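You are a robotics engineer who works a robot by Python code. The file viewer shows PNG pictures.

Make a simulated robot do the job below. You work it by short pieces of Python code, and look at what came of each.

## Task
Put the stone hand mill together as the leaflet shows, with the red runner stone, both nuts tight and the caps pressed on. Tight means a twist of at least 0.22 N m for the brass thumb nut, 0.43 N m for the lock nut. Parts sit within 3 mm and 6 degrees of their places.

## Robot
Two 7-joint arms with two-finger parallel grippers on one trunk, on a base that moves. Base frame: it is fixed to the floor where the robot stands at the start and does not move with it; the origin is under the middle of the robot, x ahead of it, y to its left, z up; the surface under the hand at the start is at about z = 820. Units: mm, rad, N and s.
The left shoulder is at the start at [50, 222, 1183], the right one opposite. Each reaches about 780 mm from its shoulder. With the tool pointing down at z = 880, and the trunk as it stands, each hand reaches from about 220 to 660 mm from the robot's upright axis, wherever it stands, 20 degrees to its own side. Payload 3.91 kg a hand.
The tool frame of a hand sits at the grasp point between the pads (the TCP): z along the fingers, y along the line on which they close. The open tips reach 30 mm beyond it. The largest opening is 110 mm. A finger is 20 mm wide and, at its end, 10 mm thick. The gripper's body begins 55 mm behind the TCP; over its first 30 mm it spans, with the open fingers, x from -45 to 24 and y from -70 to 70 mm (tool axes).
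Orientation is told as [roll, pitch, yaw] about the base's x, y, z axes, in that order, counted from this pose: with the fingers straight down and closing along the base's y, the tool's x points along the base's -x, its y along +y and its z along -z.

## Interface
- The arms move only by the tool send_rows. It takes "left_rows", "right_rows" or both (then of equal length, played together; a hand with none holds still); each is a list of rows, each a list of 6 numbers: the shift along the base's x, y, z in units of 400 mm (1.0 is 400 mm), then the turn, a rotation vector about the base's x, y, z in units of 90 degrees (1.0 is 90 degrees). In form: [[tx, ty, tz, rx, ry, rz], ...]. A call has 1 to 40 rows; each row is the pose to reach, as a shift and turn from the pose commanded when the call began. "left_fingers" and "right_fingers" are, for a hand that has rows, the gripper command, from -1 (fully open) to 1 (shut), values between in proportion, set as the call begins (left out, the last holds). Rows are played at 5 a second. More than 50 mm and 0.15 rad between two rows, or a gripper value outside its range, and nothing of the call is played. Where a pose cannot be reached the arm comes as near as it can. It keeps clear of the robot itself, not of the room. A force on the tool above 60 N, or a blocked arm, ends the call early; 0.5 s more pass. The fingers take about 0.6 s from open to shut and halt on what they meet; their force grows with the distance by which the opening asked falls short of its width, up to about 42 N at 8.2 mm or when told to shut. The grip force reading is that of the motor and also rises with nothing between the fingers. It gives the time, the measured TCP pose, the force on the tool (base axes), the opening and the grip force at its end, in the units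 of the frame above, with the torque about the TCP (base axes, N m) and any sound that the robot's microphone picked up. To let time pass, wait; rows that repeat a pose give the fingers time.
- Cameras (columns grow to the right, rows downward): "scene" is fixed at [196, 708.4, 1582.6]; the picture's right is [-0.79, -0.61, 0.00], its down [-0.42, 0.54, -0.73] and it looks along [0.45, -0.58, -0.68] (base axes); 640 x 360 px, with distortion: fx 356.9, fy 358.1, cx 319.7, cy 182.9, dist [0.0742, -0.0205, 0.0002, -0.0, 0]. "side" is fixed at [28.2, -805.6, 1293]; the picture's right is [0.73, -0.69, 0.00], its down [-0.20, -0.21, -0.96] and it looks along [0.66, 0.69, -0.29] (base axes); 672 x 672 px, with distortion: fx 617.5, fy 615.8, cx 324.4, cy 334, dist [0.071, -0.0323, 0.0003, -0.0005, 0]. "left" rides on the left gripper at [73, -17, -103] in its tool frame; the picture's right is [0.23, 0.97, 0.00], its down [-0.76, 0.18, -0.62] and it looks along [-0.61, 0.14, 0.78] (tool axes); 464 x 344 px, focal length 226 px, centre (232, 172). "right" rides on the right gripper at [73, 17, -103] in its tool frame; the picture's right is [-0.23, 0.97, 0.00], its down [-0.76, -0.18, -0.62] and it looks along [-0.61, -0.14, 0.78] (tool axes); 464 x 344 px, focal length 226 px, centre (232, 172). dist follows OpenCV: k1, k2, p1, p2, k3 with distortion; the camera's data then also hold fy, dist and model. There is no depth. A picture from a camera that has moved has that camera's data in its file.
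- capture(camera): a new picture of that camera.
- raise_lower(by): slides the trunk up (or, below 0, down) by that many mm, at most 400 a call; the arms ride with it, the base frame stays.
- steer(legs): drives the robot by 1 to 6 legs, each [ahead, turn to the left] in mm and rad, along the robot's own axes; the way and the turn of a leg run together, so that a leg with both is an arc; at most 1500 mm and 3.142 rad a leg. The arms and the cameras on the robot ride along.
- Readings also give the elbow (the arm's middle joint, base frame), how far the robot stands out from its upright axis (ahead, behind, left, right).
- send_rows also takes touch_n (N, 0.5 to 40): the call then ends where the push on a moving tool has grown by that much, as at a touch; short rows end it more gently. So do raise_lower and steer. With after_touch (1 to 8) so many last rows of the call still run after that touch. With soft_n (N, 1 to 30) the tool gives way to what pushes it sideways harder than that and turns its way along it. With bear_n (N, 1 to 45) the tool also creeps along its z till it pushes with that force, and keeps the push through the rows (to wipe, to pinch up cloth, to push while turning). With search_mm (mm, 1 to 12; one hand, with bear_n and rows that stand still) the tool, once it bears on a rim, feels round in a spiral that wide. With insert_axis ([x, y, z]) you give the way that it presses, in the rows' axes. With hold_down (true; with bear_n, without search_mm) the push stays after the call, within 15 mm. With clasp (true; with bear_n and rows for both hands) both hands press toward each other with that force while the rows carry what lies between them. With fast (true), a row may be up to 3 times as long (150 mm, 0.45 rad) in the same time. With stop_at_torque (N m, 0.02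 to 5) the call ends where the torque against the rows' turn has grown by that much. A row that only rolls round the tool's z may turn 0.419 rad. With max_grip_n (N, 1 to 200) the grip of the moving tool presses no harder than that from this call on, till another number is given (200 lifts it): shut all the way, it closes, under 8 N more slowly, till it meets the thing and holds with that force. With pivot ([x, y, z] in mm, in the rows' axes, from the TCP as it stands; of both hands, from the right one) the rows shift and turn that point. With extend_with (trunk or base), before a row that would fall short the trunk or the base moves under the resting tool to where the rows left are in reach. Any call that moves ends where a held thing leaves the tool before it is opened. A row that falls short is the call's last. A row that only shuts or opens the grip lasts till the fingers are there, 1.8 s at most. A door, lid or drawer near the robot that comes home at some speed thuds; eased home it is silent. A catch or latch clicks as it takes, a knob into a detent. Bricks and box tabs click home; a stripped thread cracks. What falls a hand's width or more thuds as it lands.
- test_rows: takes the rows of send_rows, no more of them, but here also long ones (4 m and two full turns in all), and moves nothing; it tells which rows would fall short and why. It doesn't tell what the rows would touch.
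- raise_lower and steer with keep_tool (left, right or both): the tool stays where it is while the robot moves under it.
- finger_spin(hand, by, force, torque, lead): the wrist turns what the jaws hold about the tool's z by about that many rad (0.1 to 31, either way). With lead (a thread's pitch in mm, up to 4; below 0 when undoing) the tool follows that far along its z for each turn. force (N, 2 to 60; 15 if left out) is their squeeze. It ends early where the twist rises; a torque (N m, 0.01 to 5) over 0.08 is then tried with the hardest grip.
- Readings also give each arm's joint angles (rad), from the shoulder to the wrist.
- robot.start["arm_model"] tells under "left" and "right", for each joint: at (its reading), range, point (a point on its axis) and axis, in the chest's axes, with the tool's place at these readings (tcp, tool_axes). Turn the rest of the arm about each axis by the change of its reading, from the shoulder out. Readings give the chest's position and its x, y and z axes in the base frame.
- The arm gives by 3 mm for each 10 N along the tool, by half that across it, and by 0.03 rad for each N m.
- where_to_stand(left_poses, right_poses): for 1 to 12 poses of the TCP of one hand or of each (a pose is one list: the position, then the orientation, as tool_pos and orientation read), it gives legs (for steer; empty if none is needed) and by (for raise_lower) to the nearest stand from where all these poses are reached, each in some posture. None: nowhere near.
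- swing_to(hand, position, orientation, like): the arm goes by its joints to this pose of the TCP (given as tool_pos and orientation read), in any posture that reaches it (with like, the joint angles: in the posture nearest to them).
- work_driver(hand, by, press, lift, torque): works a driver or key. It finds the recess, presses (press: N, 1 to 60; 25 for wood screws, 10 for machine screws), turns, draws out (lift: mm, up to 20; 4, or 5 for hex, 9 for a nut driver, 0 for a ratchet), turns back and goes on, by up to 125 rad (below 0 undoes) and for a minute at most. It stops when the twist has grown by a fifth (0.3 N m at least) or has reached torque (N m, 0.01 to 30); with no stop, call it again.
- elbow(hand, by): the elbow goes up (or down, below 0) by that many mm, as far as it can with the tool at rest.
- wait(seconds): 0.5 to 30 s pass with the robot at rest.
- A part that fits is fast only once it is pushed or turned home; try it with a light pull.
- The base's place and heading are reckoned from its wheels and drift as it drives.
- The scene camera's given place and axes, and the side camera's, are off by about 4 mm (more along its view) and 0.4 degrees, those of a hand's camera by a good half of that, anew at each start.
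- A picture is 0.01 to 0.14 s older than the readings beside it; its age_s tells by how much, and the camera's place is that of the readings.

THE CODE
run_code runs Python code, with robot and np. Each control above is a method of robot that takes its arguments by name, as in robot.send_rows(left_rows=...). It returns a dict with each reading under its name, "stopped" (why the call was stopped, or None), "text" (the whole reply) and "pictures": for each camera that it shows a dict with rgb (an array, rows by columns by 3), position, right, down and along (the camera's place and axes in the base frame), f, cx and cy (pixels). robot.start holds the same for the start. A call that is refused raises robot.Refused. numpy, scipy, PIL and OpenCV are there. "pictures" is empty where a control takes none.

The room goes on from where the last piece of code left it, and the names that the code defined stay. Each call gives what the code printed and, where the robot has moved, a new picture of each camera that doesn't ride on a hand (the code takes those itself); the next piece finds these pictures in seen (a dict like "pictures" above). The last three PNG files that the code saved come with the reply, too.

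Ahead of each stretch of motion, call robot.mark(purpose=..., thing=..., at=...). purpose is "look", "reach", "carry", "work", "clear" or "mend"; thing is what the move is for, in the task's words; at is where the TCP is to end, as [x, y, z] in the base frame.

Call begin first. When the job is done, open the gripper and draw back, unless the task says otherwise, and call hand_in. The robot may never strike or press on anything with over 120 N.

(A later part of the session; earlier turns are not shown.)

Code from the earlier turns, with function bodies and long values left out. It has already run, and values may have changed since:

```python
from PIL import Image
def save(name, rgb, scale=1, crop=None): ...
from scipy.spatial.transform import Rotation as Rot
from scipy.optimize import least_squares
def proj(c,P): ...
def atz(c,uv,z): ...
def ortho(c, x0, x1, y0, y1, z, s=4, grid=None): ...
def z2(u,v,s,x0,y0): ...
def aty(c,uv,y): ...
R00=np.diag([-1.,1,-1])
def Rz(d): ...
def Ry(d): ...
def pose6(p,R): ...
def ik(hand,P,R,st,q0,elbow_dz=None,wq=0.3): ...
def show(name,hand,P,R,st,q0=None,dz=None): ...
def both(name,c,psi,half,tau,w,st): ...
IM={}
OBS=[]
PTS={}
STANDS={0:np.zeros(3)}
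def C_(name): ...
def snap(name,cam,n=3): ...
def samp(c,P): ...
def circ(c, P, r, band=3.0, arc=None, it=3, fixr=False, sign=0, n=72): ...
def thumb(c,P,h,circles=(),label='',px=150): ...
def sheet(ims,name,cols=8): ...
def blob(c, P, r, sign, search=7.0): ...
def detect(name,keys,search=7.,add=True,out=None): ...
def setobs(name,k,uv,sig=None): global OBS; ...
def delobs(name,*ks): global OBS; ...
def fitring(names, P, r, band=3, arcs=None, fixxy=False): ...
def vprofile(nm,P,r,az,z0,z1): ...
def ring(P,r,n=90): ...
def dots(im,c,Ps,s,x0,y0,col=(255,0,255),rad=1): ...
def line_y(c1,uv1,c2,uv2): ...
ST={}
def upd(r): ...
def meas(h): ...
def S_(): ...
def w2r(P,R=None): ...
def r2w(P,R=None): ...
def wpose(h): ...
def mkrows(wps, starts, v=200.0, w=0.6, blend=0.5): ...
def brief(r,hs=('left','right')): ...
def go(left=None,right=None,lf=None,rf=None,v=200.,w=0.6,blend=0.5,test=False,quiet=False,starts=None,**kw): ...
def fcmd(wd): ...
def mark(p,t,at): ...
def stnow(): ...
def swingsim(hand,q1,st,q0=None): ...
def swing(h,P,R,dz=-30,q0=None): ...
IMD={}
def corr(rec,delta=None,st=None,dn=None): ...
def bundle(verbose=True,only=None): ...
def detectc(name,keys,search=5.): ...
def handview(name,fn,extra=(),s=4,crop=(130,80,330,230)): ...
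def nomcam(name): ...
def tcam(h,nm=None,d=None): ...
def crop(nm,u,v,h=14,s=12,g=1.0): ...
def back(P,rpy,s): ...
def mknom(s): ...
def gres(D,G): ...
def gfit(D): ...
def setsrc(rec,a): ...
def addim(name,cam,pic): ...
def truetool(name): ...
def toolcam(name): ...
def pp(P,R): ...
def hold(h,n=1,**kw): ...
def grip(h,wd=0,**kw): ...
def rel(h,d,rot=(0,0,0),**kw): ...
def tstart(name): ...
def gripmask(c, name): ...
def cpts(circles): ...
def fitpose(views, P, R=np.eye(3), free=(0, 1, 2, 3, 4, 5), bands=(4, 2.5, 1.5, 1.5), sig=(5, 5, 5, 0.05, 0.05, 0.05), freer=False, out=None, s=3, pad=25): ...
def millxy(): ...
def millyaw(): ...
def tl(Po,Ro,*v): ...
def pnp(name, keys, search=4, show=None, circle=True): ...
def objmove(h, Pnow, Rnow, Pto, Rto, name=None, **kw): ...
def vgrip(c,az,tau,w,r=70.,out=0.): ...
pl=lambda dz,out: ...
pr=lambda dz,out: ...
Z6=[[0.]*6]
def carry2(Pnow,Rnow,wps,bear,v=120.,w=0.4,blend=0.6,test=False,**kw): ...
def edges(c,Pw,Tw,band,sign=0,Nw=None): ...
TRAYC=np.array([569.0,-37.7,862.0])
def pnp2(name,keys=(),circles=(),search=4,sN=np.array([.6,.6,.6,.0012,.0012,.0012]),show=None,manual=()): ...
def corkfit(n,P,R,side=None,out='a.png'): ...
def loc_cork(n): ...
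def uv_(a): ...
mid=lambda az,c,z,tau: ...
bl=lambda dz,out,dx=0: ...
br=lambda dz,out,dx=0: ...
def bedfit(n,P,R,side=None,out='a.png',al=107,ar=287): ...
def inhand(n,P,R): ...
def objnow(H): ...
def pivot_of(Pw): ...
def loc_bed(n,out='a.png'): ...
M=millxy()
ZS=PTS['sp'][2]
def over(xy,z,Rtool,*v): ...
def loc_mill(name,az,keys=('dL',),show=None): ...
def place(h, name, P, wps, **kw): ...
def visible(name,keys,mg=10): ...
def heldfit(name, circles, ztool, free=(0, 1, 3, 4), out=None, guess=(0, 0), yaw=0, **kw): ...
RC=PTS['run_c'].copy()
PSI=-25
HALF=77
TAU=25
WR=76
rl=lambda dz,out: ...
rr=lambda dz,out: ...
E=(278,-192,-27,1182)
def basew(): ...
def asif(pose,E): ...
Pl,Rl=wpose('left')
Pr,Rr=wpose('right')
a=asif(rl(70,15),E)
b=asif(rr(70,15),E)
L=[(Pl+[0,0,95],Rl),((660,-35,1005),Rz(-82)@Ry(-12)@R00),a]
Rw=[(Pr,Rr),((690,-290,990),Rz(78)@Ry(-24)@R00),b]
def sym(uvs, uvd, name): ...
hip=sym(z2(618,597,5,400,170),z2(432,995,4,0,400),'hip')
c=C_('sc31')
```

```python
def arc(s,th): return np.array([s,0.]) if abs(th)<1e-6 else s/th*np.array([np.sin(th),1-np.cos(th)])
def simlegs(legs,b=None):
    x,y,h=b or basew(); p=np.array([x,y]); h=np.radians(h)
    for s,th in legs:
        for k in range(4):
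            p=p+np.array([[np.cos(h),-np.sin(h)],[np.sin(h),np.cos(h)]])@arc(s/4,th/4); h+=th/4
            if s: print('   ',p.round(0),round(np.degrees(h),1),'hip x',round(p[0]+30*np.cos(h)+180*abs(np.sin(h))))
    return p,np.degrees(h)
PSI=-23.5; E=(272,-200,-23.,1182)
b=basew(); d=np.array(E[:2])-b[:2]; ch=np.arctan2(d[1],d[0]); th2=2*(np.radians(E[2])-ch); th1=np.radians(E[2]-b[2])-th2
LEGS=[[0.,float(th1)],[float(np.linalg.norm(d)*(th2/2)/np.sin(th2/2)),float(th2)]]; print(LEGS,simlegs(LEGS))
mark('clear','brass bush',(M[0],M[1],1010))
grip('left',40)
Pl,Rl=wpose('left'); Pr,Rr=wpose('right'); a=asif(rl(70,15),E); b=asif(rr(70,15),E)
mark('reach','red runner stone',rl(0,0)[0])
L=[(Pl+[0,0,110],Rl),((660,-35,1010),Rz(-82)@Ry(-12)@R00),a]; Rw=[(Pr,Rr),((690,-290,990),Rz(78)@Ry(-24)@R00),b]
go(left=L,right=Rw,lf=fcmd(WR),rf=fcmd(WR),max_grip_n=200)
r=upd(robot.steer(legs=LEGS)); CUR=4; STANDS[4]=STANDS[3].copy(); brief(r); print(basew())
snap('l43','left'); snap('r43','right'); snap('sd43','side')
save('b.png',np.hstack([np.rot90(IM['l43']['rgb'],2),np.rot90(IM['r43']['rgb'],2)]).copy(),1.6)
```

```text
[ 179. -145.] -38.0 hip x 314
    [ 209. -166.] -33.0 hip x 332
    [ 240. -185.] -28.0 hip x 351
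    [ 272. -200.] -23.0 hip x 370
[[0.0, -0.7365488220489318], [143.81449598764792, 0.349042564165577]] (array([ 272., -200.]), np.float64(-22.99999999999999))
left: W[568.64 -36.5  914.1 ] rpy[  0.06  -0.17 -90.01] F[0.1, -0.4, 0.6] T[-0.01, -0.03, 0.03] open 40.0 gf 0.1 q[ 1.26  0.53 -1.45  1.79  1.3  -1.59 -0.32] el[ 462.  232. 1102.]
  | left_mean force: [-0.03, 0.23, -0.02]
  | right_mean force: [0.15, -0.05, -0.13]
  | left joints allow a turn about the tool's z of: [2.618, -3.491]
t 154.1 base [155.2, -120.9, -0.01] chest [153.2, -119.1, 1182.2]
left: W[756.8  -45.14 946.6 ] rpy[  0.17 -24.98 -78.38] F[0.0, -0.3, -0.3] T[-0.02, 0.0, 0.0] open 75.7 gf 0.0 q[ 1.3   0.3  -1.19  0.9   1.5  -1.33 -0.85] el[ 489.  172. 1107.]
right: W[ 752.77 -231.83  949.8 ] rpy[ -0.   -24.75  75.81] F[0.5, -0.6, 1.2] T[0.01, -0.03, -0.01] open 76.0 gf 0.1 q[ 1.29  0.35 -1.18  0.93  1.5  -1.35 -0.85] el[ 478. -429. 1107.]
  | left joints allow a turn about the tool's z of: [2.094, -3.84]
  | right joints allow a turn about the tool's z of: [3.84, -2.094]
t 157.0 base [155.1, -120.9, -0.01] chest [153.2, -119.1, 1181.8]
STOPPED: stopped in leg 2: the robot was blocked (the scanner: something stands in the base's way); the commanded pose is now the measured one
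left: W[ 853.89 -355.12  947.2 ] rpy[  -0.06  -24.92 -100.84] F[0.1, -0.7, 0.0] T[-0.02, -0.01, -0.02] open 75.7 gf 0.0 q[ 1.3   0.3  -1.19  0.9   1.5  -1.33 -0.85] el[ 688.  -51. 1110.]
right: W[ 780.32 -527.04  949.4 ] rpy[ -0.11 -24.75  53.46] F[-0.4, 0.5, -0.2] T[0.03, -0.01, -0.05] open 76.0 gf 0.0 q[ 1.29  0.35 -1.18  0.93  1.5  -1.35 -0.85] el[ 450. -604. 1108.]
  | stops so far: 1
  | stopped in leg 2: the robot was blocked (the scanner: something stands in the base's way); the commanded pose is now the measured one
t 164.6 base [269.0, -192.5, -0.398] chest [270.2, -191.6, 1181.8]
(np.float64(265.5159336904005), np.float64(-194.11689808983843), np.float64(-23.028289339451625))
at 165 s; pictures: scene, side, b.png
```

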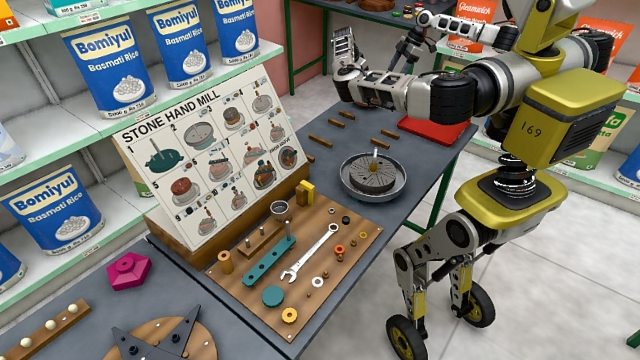

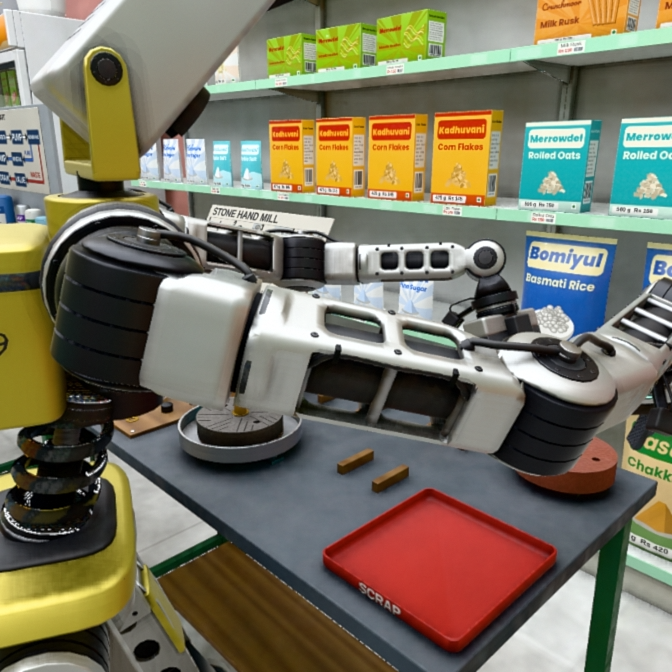

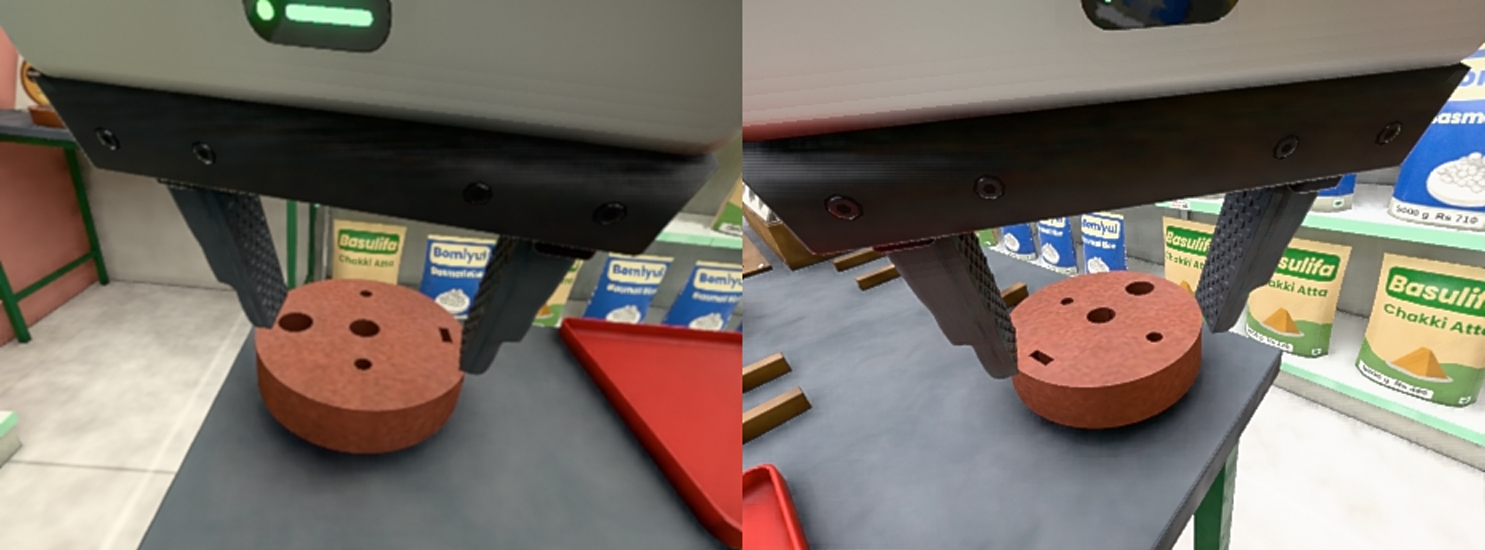

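```python
ims=detectc('l43',['run_c','run_f','run_L','run_R'],9)+detectc('r43',['run_c','run_f','run_L','run_R'],9); sheet(ims,'a.png',8); bundle(only=['l43','r43'])
print(pp(*truetool('l43')),pp(*truetool('r43')),basew())
RC=PTS['run_c'].copy()
RUNH=[((0,0,0),10.3,None,1),((45.3,-0.5,0),11.2,None,1),((0,35.6,0),5,None,1),((0,-46.4,0),5,None,1)]
rp,rR=fitpose([('l43',RUNH+[((0,0,0),70,(20,135),-1),((0,0,-32),70,(40,115),0)]),('r43',RUNH+[((0,0,0),70,(175,290),-1),((0,0,-32),70,(195,270),0)])],RC,freer=True,out='b.png')
for k in('run_c','run_f','run_L','run_R'): print(k,PTS[k],PTS[k]-rp)
for nm in('l43','r43'):
    Image.fromarray(ortho(C_(nm),rp[0]-80,rp[0]+80,rp[1]-80,rp[1]+80,rp[2],5,10)).save('c.png') if nm=='r43' else None
go(left=[rl(20,8),rl(0,4),rl(0,-15),rl(30,-15)],right=[rr(20,8),rr(0,4),rr(0,-15),rr(30,-15)],test=True)
```

```text
scene [-0.99  0.2   4.76] [ 0.13 -0.18 -0.02]
side [0.23 1.01 1.23] [-0.06 -0.19 -0.18]
left [-1.27 -1.18 -1.22] [ 0.08 -0.01  0.28]
right [ 0.3  -1.05  3.83] [0.26 0.09 0.06]
stand 3 [-2.8  -2.71] -0.21
stand 4 [-4.9  -6.85] -0.692
l43 4 rms 0.10 [-0.01  0.2   0.01] [ 0.02 -0.    0.  ] []
r43 4 rms 0.15 [ 0.02 -0.19  0.04] [-0.02  0.   -0.  ] []
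[ 850.43 -361.99  947.44] rpy [  -0.04  -25.03 -101.22] [ 774.51 -532.7   949.25] rpy [ -0.02 -24.77  52.96] (np.float64(262.24628920189076), np.float64(-195.72835479179497), np.float64(-23.495829152439466))
fit [ 846.26 -448.98  867.99] rot [-0.   -0.03  0.29] n 412 med 0.10 radii [ 9.98 11.13  4.91  4.56 69.81 69.83 10.22 11.24  4.89  5.09 70.23 70.28]
run_c [ 843.63 -451.22  868.31] [-2.63 -2.23  0.33]
run_f [ 888.78 -452.    868.33] [42.52 -3.01  0.34]
run_L [ 843.95 -415.53  868.31] [-2.31 33.46  0.33]
run_R [ 843.51 -497.99  868.34] [ -2.75 -49.01   0.36]
6 rows: every row is in reach
at 165 s; pictures: scene, side, a.png, b.png, c.png
```

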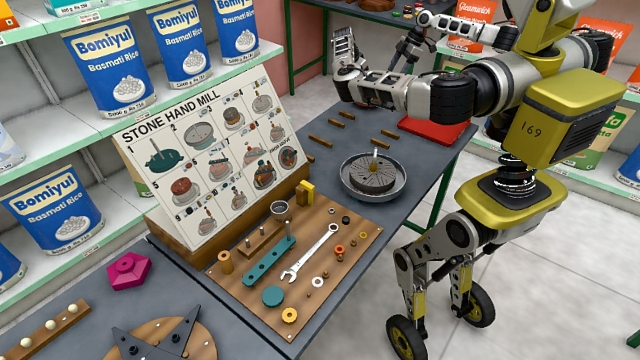

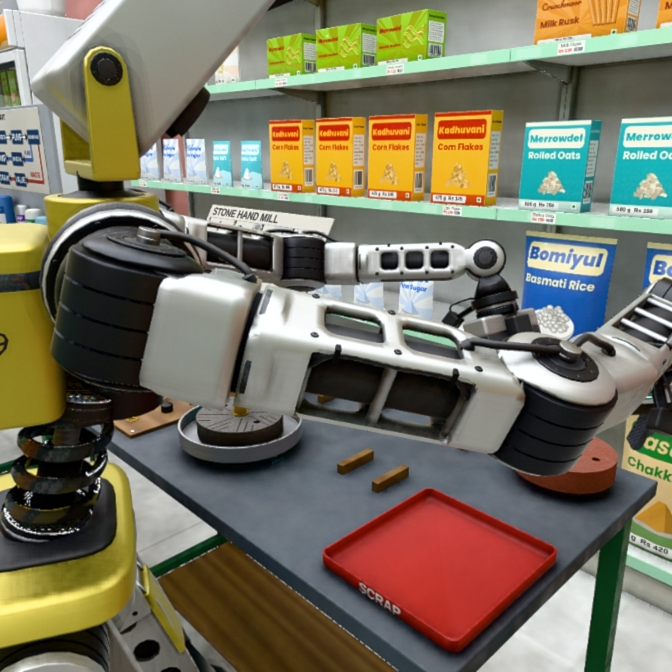

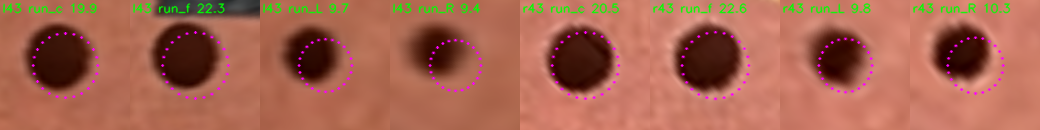

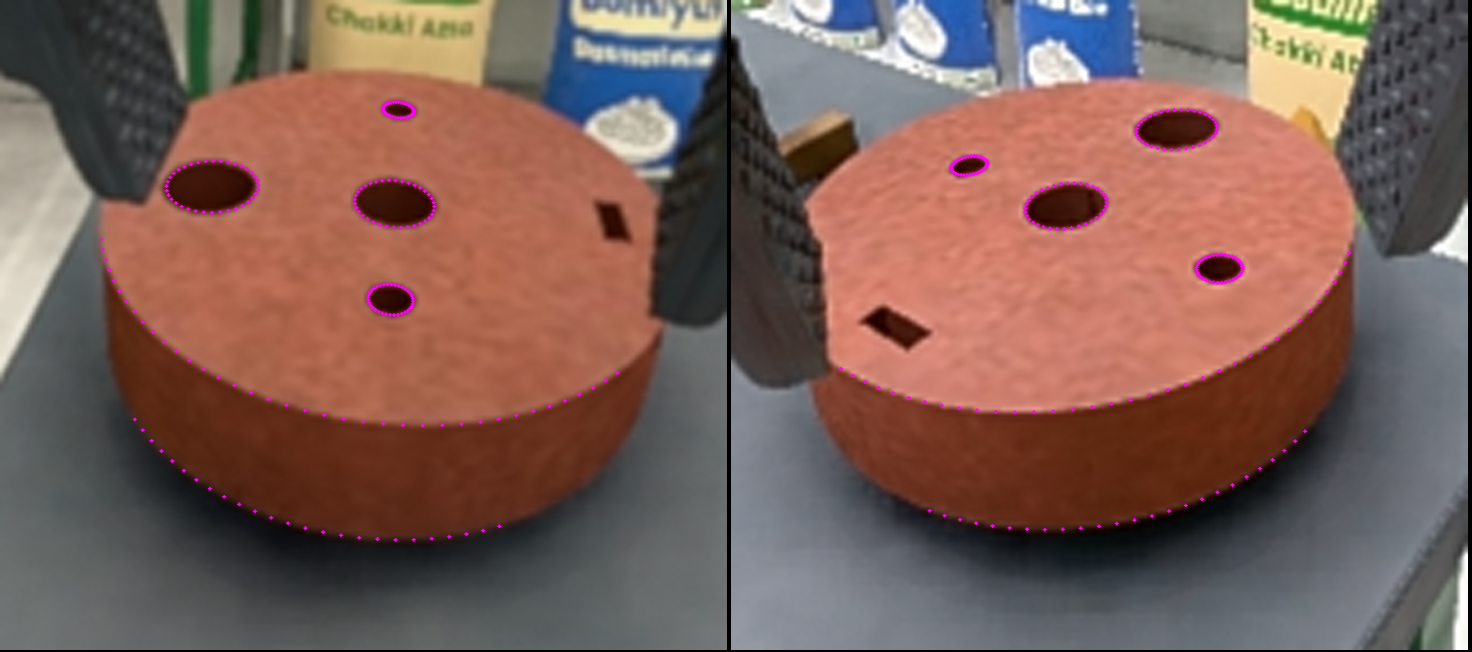

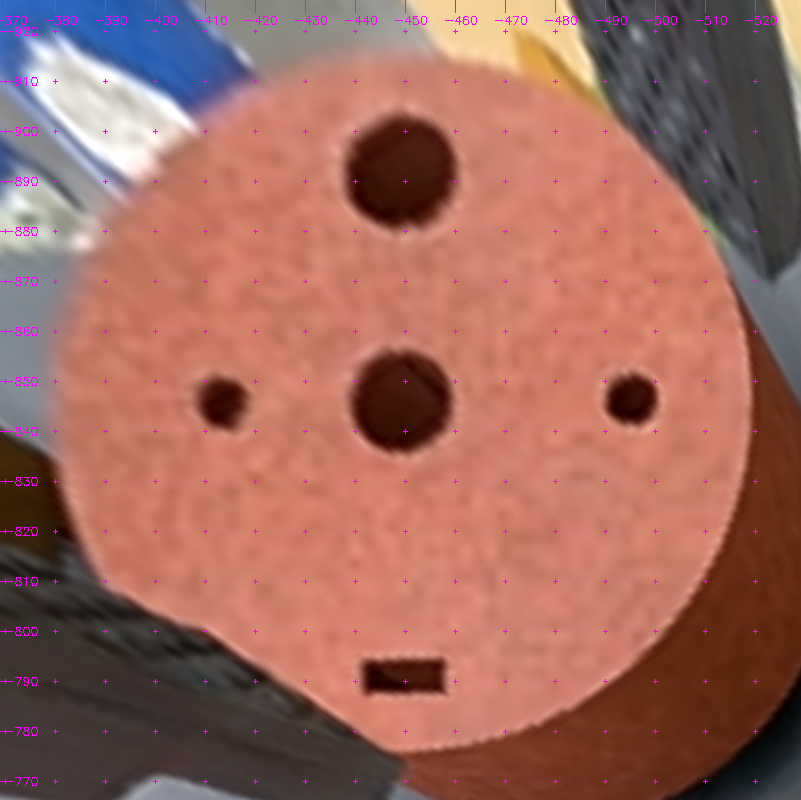

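```python
ims=detectc('l43',['run_c','run_f','run_L','run_R'],6)+detectc('r43',['run_c','run_f','run_L','run_R'],6); sheet(ims,'a.png',8); bundle(only=['l43','r43'])
RC=PTS['run_c'].copy()
RUNH=[((0,0,0),10.2,None,1),((46,0,0),11.2,None,1),((0,36,0),4.95,None,1),((0,-46,0),4.95,None,1)]
rp,rR=fitpose([('l43',RUNH+[((0,0,0),70,(20,135),-1),((0,0,-32),70,(40,115),0)]),('r43',RUNH+[((0,0,0),70,(175,290),-1),((0,0,-32),70,(195,270),0)])],RC)
RC=rp.copy(); print(PTS['run_c'])
go(left=[rl(20,9),rl(0,4)+(40,)],right=[rr(20,9),rr(0,4)+(40,)],v=80,starts={**tstart('l43'),**tstart('r43')}); print(rl(0,4)[0],rr(0,4)[0])
r=upd(robot.send_rows(left_rows=Z6*8,right_rows=Z6*8,bear_n=32,clasp=True,pivot=pivot_of(RC))); brief(r)
snap('l44','left'); snap('r44','right')
save('b.png',np.hstack([np.rot90(IM['l44']['rgb'],2),np.rot90(IM['r44']['rgb'],2)]).copy(),1.6)
```

```text
scene [-0.99  0.21  4.8 ] [ 0.13 -0.18 -0.03]
side [0.13 1.25 1.07] [-0.06 -0.2  -0.2 ]
left [-1.26 -1.29 -1.1 ] [ 0.08 -0.    0.28]
right [ 0.29 -1.17  3.95] [0.27 0.09 0.06]
stand 3 [-2.84 -2.74] -0.215
stand 4 [-3.79 -7.03] -1.247
l43 4 rms 0.11 [0.04 0.11 0.04] [ 0.01 -0.01 -0.  ] []
r43 4 rms 0.06 [0.09 0.01 0.01] [ 0.   -0.01 -0.  ] []
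fit [ 843.42 -451.85  868.  ] rot [ 0.03  0.06 -0.24] n 408 med 0.09 
[ 843.49 -451.58  868.01]
left: W[ 857.3  -369.68  878.9 ] rpy[  -0.06  -25.04 -100.6 ] F[-0.6, 0.1, 0.3] T[0.03, 0.01, 0.01] open 75.7 gf 0.0 q[ 1.21  0.2  -1.18  0.67  1.47 -1.22 -0.98] el[ 676.  -77. 1083.]
right: W[ 794.81 -520.16  879.3 ] rpy[  0.17 -24.92  53.41] F[-0.7, 0.4, -0.4] T[0.02, 0.01, 0.01] open 76.0 gf 0.0 q[ 1.22  0.16 -1.17  0.61  1.48 -1.24 -1.04] el[ 475. -553. 1090.]
  | left joints allow a turn about the tool's z of: [1.92, -4.014]
  | right joints allow a turn about the tool's z of: [4.014, -1.92]
  | stops so far: 1
t 166.7 base [269.0, -192.5, -0.398] chest [270.2, -191.6, 1181.8]
[ 858.68 -369.51  878.6 ] [ 793.6  -519.17  878.6 ]
left: W[ 858.15 -376.6   877.3 ] rpy[  0.34 -22.4  -99.17] F[8.7, 30.9, 1.3] T[0.71, -0.25, 0.23] open 78.0 gf 7.8 q[ 1.23  0.15 -1.2   0.61  1.43 -1.23 -0.95] el[ 672.  -95. 1086.]
right: W[ 796.83 -514.7   877.4 ] rpy[ -0.23 -22.35  52.1 ] F[-15.9, -27.9, 2.2] T[-0.6, 0.36, -0.13] open 77.8 gf 7.5 q[ 1.24  0.12 -1.19  0.56  1.44 -1.24 -1.  ] el[ 483. -541. 1093.]
  | left_mean force: [5.89, 19.64, 1.13]
  | right_mean force: [-10.07, -17.76, 1.47]
  | left joints allow a turn about the tool's z of: [1.92, -4.014]
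  | right joints allow a turn about the tool's z of: [4.014, -1.92]
  | stops so far: 1
t 168.5 base [269.0, -192.5, -0.398] chest [267.7, -191.0, 1182.6]
at 169 s; pictures: scene, side, a.png, b.png
```

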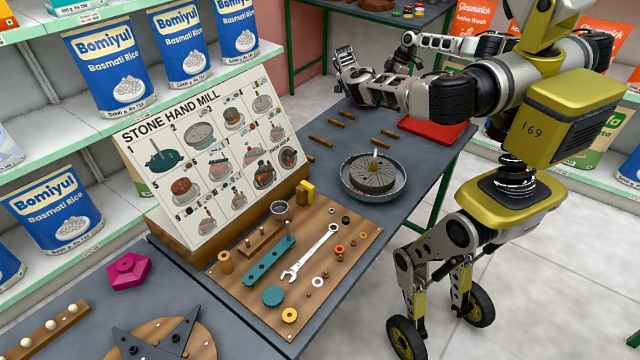

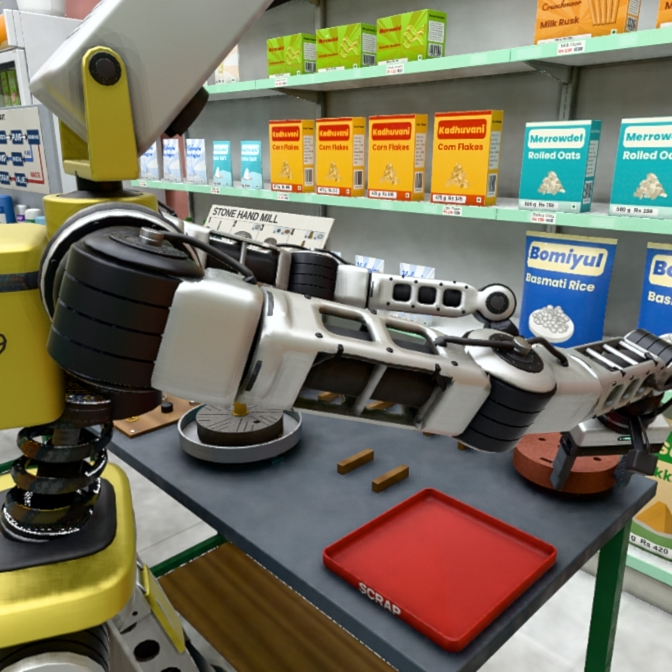

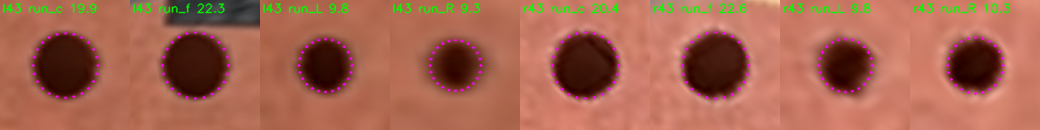

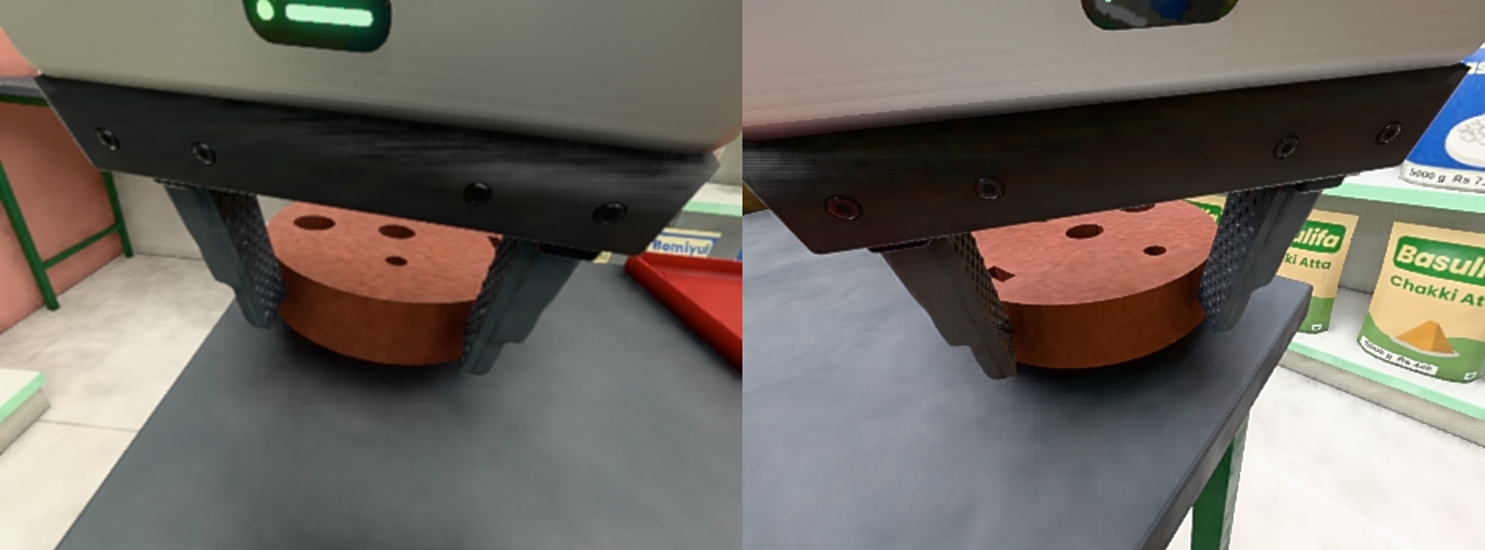

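```python
def runfit(n,P,R,out='a.png',al=79.5,ar=233.5,extra=()):
    v=[('l%s'%n,RUNH+[((0,0,0),70,(al-36,al+36),-1),((0,0,-32),70,(al-33,al+33),0)]),('r%s'%n,RUNH+[((0,0,0),70,(ar-36,ar+36),-1),((0,0,-32),70,(ar-33,ar+33),0)])]+list(extra)
    return fitpose(v,P,R,out=out,bands=(4,2.5,1.5,1.2),sig=(5,5,5,.03,.03,.05))
rp,rR=runfit(44,rp,rR,out=None); HB=inhand(44,rp,rR); print(HB[0][0],HB[1][0])
mark('carry','red runner stone',vgrip((M[0],M[1],985),79.5,TAU,WR)[0])
carry2(rp,rR,[(rp+[-9,4,28],rR)],32,v=30)
snap('l45','left'); snap('r45','right')
rp,rR=runfit(45,*objnow(HB)); HB=inhand(45,rp,rR); print(HB[0][0],HB[1][0])
```

```text
fit [ 845.59 -452.89  867.85] rot [ 0.07 -0.01 -0.92] n 272 med 0.10 
[-68.46  -0.35  38.26] [-68.89  -0.4   38.36]
left: W[ 849.93 -372.52  900.1 ] rpy[  0.06 -21.83 -98.88] F[11.3, 30.5, -6.7] T[0.86, -0.23, 0.16] open 78.3 gf 9.0 q[ 1.24  0.22 -1.2   0.78  1.41 -1.28 -0.84] el[ 678.  -72. 1095.]
right: W[ 790.02 -510.35  899.2 ] rpy[ -0.06 -21.66  51.92] F[-11.3, -29.6, -6.5] T[-0.8, 0.43, -0.22] open 77.5 gf 8.2 q[ 1.24  0.2  -1.19  0.75  1.41 -1.29 -0.88] el[ 474. -565. 1093.]
  | left joints allow a turn about the tool's z of: [2.094, -3.84]
  | right joints allow a turn about the tool's z of: [3.84, -2.094]
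  | stops so far: 1
t 170.6 base [269.0, -192.5, -0.398] chest [269.5, -191.8, 1182.3]
fit [ 838.28 -449.54  889.9 ] rot [ 0.23 -0.19 -1.56] n 270 med 0.17 
[-68.94  -0.56  38.74] [-68.84  -0.75  37.26]
at 171 s; pictures: scene, side, a.png
```

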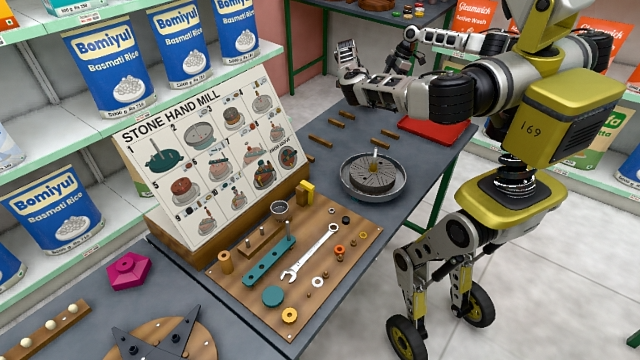

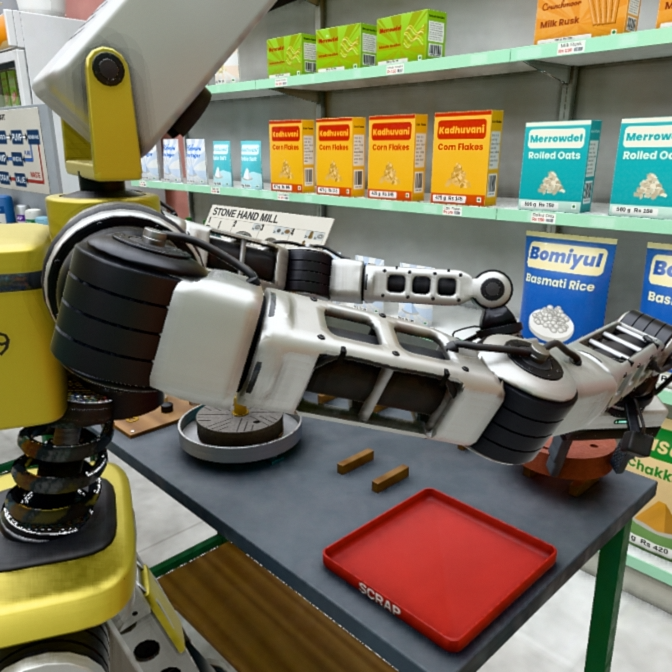

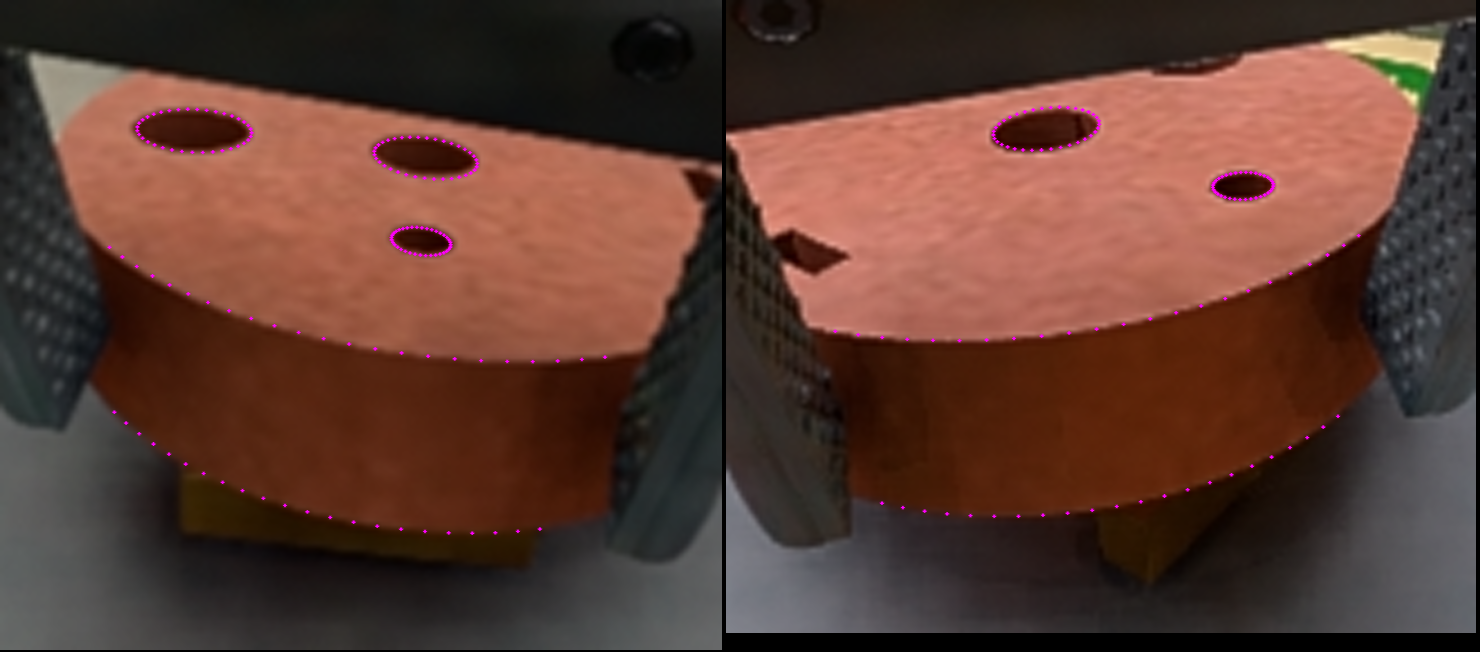

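```python
r=upd(robot.steer(legs=[[-70.,0.]])); brief(r)
assert not r['stopped']
rp,rR=objnow(HB); b=basew(); print(rp,b)
tgt=np.array([b[0],b[1],0])+Rz(b[2])@np.array([490,0,1015.])
carry2(rp,rR,[((rp+tgt)/2*[1,1,0]+[0,0,975],rR),(tgt,rR)],32,v=100)
LEGS=[[-165.,float(np.radians(-34))],[0.,float(np.radians(48))],[92.,0.]]; print(simlegs(LEGS))
r=upd(robot.steer(legs=LEGS)); CUR=5; STANDS[5]=STANDS[4].copy(); brief(r); print(basew())
snap('l46','left'); snap('r46','right')
rp,rR=objnow(HB); print(rp,np.degrees(Rot.from_matrix(rR).as_euler('xyz')))
save('b.png',np.hstack([np.rot90(IM['l46']['rgb'],2),np.rot90(IM['r46']['rgb'],2)]).copy(),1.6)
```

```text
left: W[ 786.36 -343.13  899.4 ] rpy[  0.17 -21.83 -98.88] F[12.7, 30.2, -6.1] T[0.84, -0.25, 0.14] open 78.3 gf 8.7 q[ 1.24  0.22 -1.2   0.79  1.41 -1.28 -0.84] el[ 615.  -48. 1092.]
right: W[ 725.51 -482.74  899.1 ] rpy[  0.06 -21.77  51.92] F[-11.6, -30.7, -5.5] T[-0.74, 0.44, -0.21] open 77.5 gf 8.1 q[ 1.24  0.2  -1.19  0.75  1.41 -1.29 -0.88] el[ 412. -537. 1092.]
  | stops so far: 1
t 171.9 base [204.6, -162.8, -0.399] chest [206.7, -165.5, 1182.2]
[ 773.92 -421.25  889.56] (np.float64(198.16075817791767), np.float64(-161.89071701187774), np.float64(-24.107567131331443))
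left: W[ 657.58 -285.61 1028.2 ] rpy[  0.17 -22.12 -98.53] F[12.6, 31.6, -5.5] T[0.86, -0.24, 0.46] open 78.4 gf 9.6 q[ 1.27  0.6  -1.1   1.75  1.45 -1.53 -0.23] el[ 626.   64. 1116.]
right: W[ 598.27 -423.36 1026.9 ] rpy[  0.06 -21.83  51.69] F[-12.9, -30.3, -5.8] T[-0.8, 0.46, -0.37] open 77.6 gf 8.1 q[ 1.26  0.58 -1.09  1.73  1.45 -1.54 -0.26] el[ 338. -621. 1114.]
  | left joints allow a turn about the tool's z of: [2.618, -3.316]
  | right joints allow a turn about the tool's z of: [3.316, -2.618]
  | stops so far: 1
t 174.9 base [204.2, -162.6, -0.399] chest [206.4, -165.3, 1182.2]
    [ 161. -142.] -32.6 hip x 284
    [ 129. -117.] -41.1 hip x 269
    [100. -88.] -49.6 hip x 256
    [ 75. -55.] -58.1 hip x 244
    [ 98. -59.] -10.1 hip x 159
    [121. -63.] -10.1 hip x 182
    [143. -67.] -10.1 hip x 204
    [166. -71.] -10.1 hip x 227
(array([165.83, -70.93]), np.float64(-10.107567131331438))
left: W[ 641.03  -80.81 1027.8 ] rpy[  0.06 -22.06 -84.96] F[4.3, 32.4, -5.8] T[0.93, -0.01, 0.48] open 78.4 gf 9.3 q[ 1.27  0.6  -1.1   1.75  1.45 -1.53 -0.23] el[ 524.  250. 1114.]
right: W[ 616.22 -228.1  1026.4 ] rpy[  0.06 -21.77  65.22] F[-5.5, -33.0, -6.1] T[-0.87, 0.27, -0.46] open 77.6 gf 8.9 q[ 1.26  0.58 -1.09  1.73  1.45 -1.54 -0.26] el[ 405. -488. 1111.]
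  | stops so far: 1
t 195.2 base [167.1, -73.6, -0.16] chest [171.6, -73.7, 1182.8]
(np.float64(162.61015265202366), np.float64(-71.89602579766067), np.float64(-10.413875827704773))
[ 648.43 -158.4  1017.56] [ 0.19 -0.15 12.07]
at 195 s; pictures: scene, side, b.png
```

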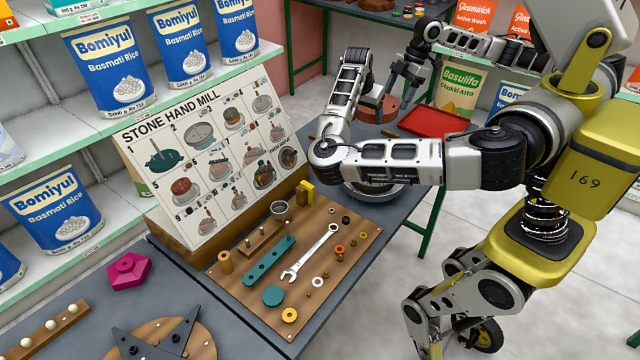

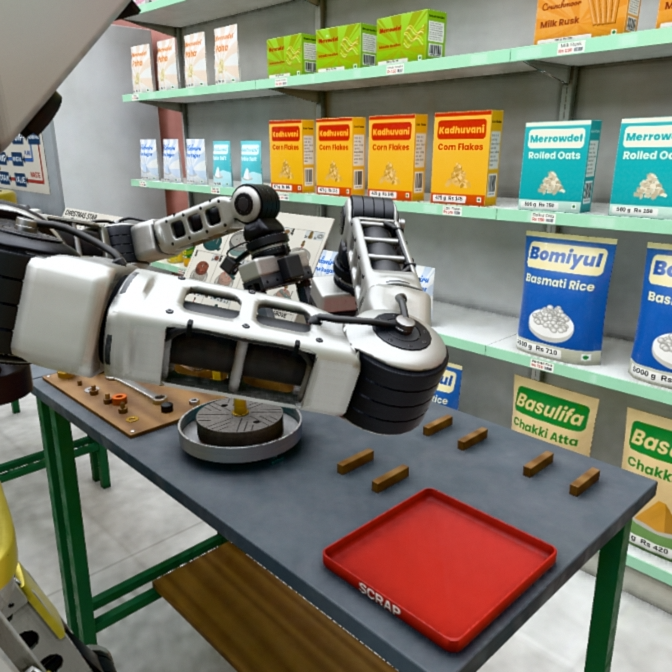

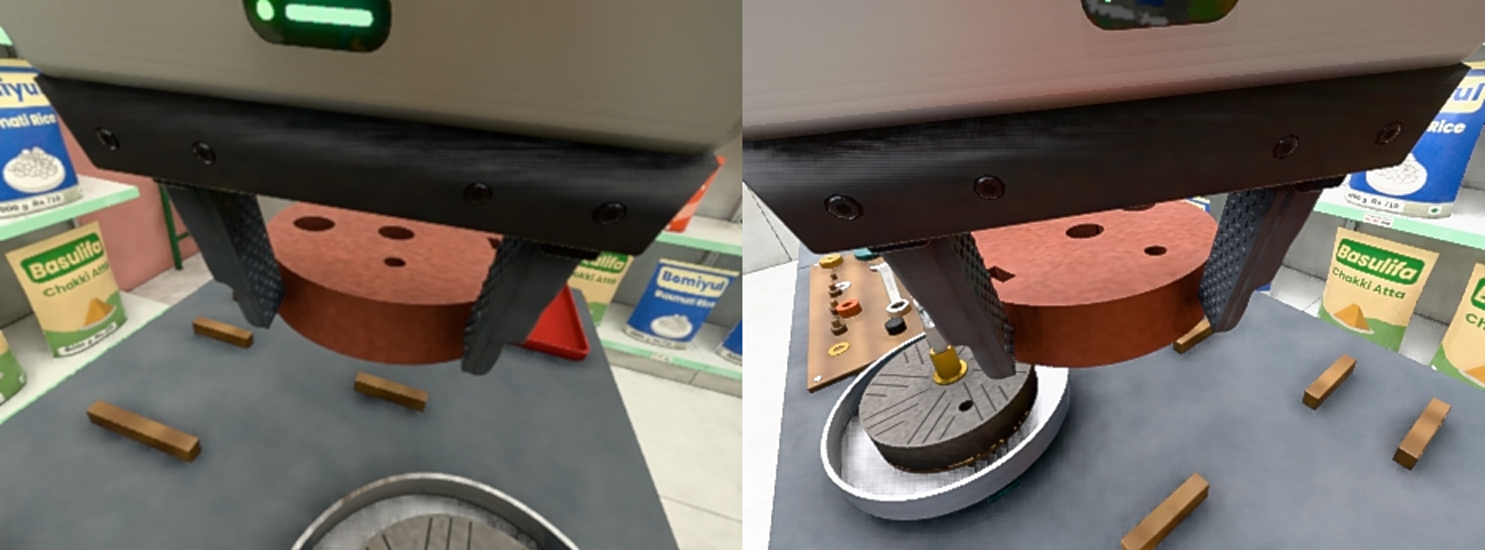

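```python
ims=detectc('r46',['s1','bR','wC','orange'],14); sheet(ims,'b.png',4)
for k in('s1','bR','wC','orange'):
    o=[o for o in OBS if o[0]=='r46' and o[1]==k][0]; print(k,atz(C_('r46'),o[2],PTS[k][2])-PTS[k])
delobs('r46','s1','bR','wC','orange')
for nm,arc in(('r46',(130,330)),('l46',(230,330))):
    fitpose([(nm,[((0,0,0),100.2,arc,-1)])],TRAYC,free=(0,1),bands=(9,6,3,1.5),sig=(20,20,5,1,1,1),out=nm[0]+'.png')
```

```text
s1 [-0.18  2.52  0.  ]
bR [-1.62  1.5   0.  ]
wC [0.5  1.18 0.  ]
orange [0.07 0.32 0.  ]
fit [568.6 -36.7 862. ] rot [0. 0. 0.] n 66 med 0.07 
fit [567.19 -36.3  862.  ] rot [0. 0. 0.] n 31 med 0.06
at 195 s; pictures: b.png, r.png, l.png
```

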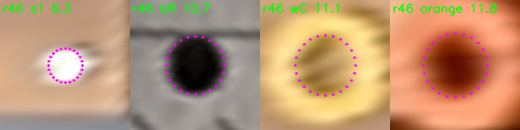

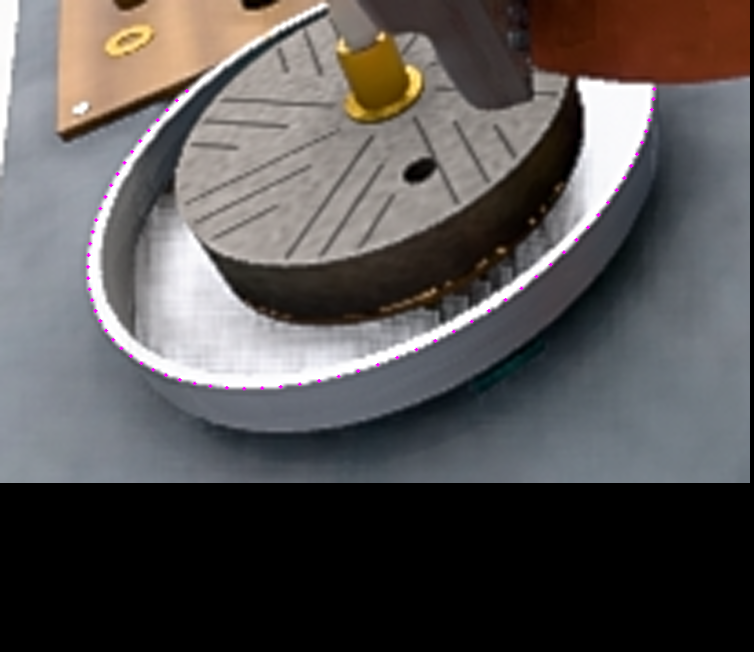

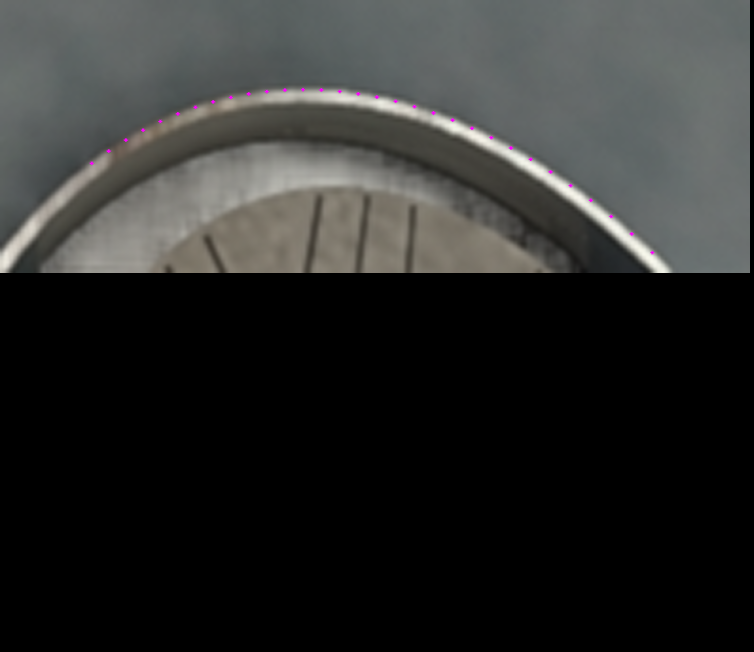

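```python
def restand(items):
    # items: [(image, keys, circles)] ; refit the present stand from them
    for it in range(2):
        rows=[]
        for nm,keys,circles in items:
            IMD.pop(nm,None); pnp2(nm,keys,circles,search=5,sN=np.array([4,4,4,.008,.008,.008]))
            a=C_(nm); IMD.pop(nm); b=C_(nm)
            Ps=np.array([PTS[k] for k in keys]+[q for cc in circles for q in cpts([cc])[0][::8]]); rows.append((nm,Ps,proj(a,Ps)))
        n=len(rows); sN=np.array([.5,.5,.5,.001,.001,.001])
        def f(x): return np.concatenate([((proj(corr(IM[nm],st=x[:3],dn=x[3+6*i:9+6*i]),Ps)-uv)/0.4).ravel() for i,(nm,Ps,uv) in enumerate(rows)]+[x[3:]/np.tile(sN,n)])
        s=least_squares(f,np.r_[STANDS[CUR],np.zeros(6*n)],x_scale=np.r_[1,1,.002,np.tile(sN,n)]); STANDS[CUR]=s.x[:3].copy()
        for i,(nm,_,_) in enumerate(rows): IMD[nm]=s.x[3+6*i:9+6*i]
    print('stand',STANDS[CUR][:2],np.degrees(STANDS[CUR][2]))
restand([('r46',['s1','bR','wC','orange'],[(TRAYC,100.2,(130,330),-1)]),('l46',[],[(TRAYC,100.2,(230,330),-1)])])
rp,rR=runfit(46,*objnow(HB),out=None); HB=inhand(46,rp,rR); print(HB[0][0],HB[1][0])
M=millxy(); I3=np.eye(3)
PATH=[((M[0],M[1],1012),I3),((M[0],M[1],ZS+32+7),I3,40)]
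carry2(rp,rR,PATH,32,test=True)
carry2(rp,rR,PATH,32,v=90,w=0.25)
snap('l47','left'); snap('r47','right')
save('b.png',np.hstack([np.rot90(IM['l47']['rgb'],2),np.rot90(IM['r47']['rgb'],2)]).copy(),1.6)
```

```text
pnp r46 [-1.97  0.96 -1.33] [ 0.03 -0.13  0.28] res [0.25 0.66 0.25 0.3 ] edge med 0.09 n 66
pnp l46 [0.95 0.86 1.01] [ 0.09 -0.05 -0.05] res [] edge med 0.06 n 31
pnp r46 [ 0.52  0.75 -1.3 ] [0.05 0.05 0.17] res [0.25 0.64 0.23 0.32] edge med 0.09 n 66
pnp l46 [0.43 0.03 0.25] [ 0.01 -0.02 -0.03] res [] edge med 0.06 n 31
stand [-2.53 -8.54] -0.9858796143346479
fit [ 650.62 -159.18 1017.22] rot [ 0.37  0.18 12.67] n 270 med 0.13 
[-68.3   -0.18  39.02] [-68.69  -0.55  37.7 ]
11 every row is in reach
left: W[ 560.27    6.95 1011.6 ] rpy[  0.29 -25.1  -99.31] F[0.5, 0.8, -0.5] T[0.02, -0.02, 0.0] open 75.8 gf 0.0 q[ 1.07  0.98 -0.98  2.12  1.63 -1.46 -0.49] el[ 457.  346. 1106.]
right: W[ 531.53  -65.26 1011.6 ] rpy[ -0.4  -24.81  55.11] F[0.0, 1.2, -0.6] T[-0.01, 0.02, -0.02] open 75.8 gf 0.0 q[ 1.24  0.23 -1.25  1.98  1.14 -1.53  0.49] el[ 451. -393. 1092.]
  | left joints allow a turn about the tool's z of: [2.443, -3.491]
  | right joints allow a turn about the tool's z of: [2.793, -3.665]
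  | stops so far: 1
t 198.4 base [166.6, -73.5, -0.16] chest [170.7, -72.7, 1182.0]
at 198 s; pictures: scene, side, b.png
```

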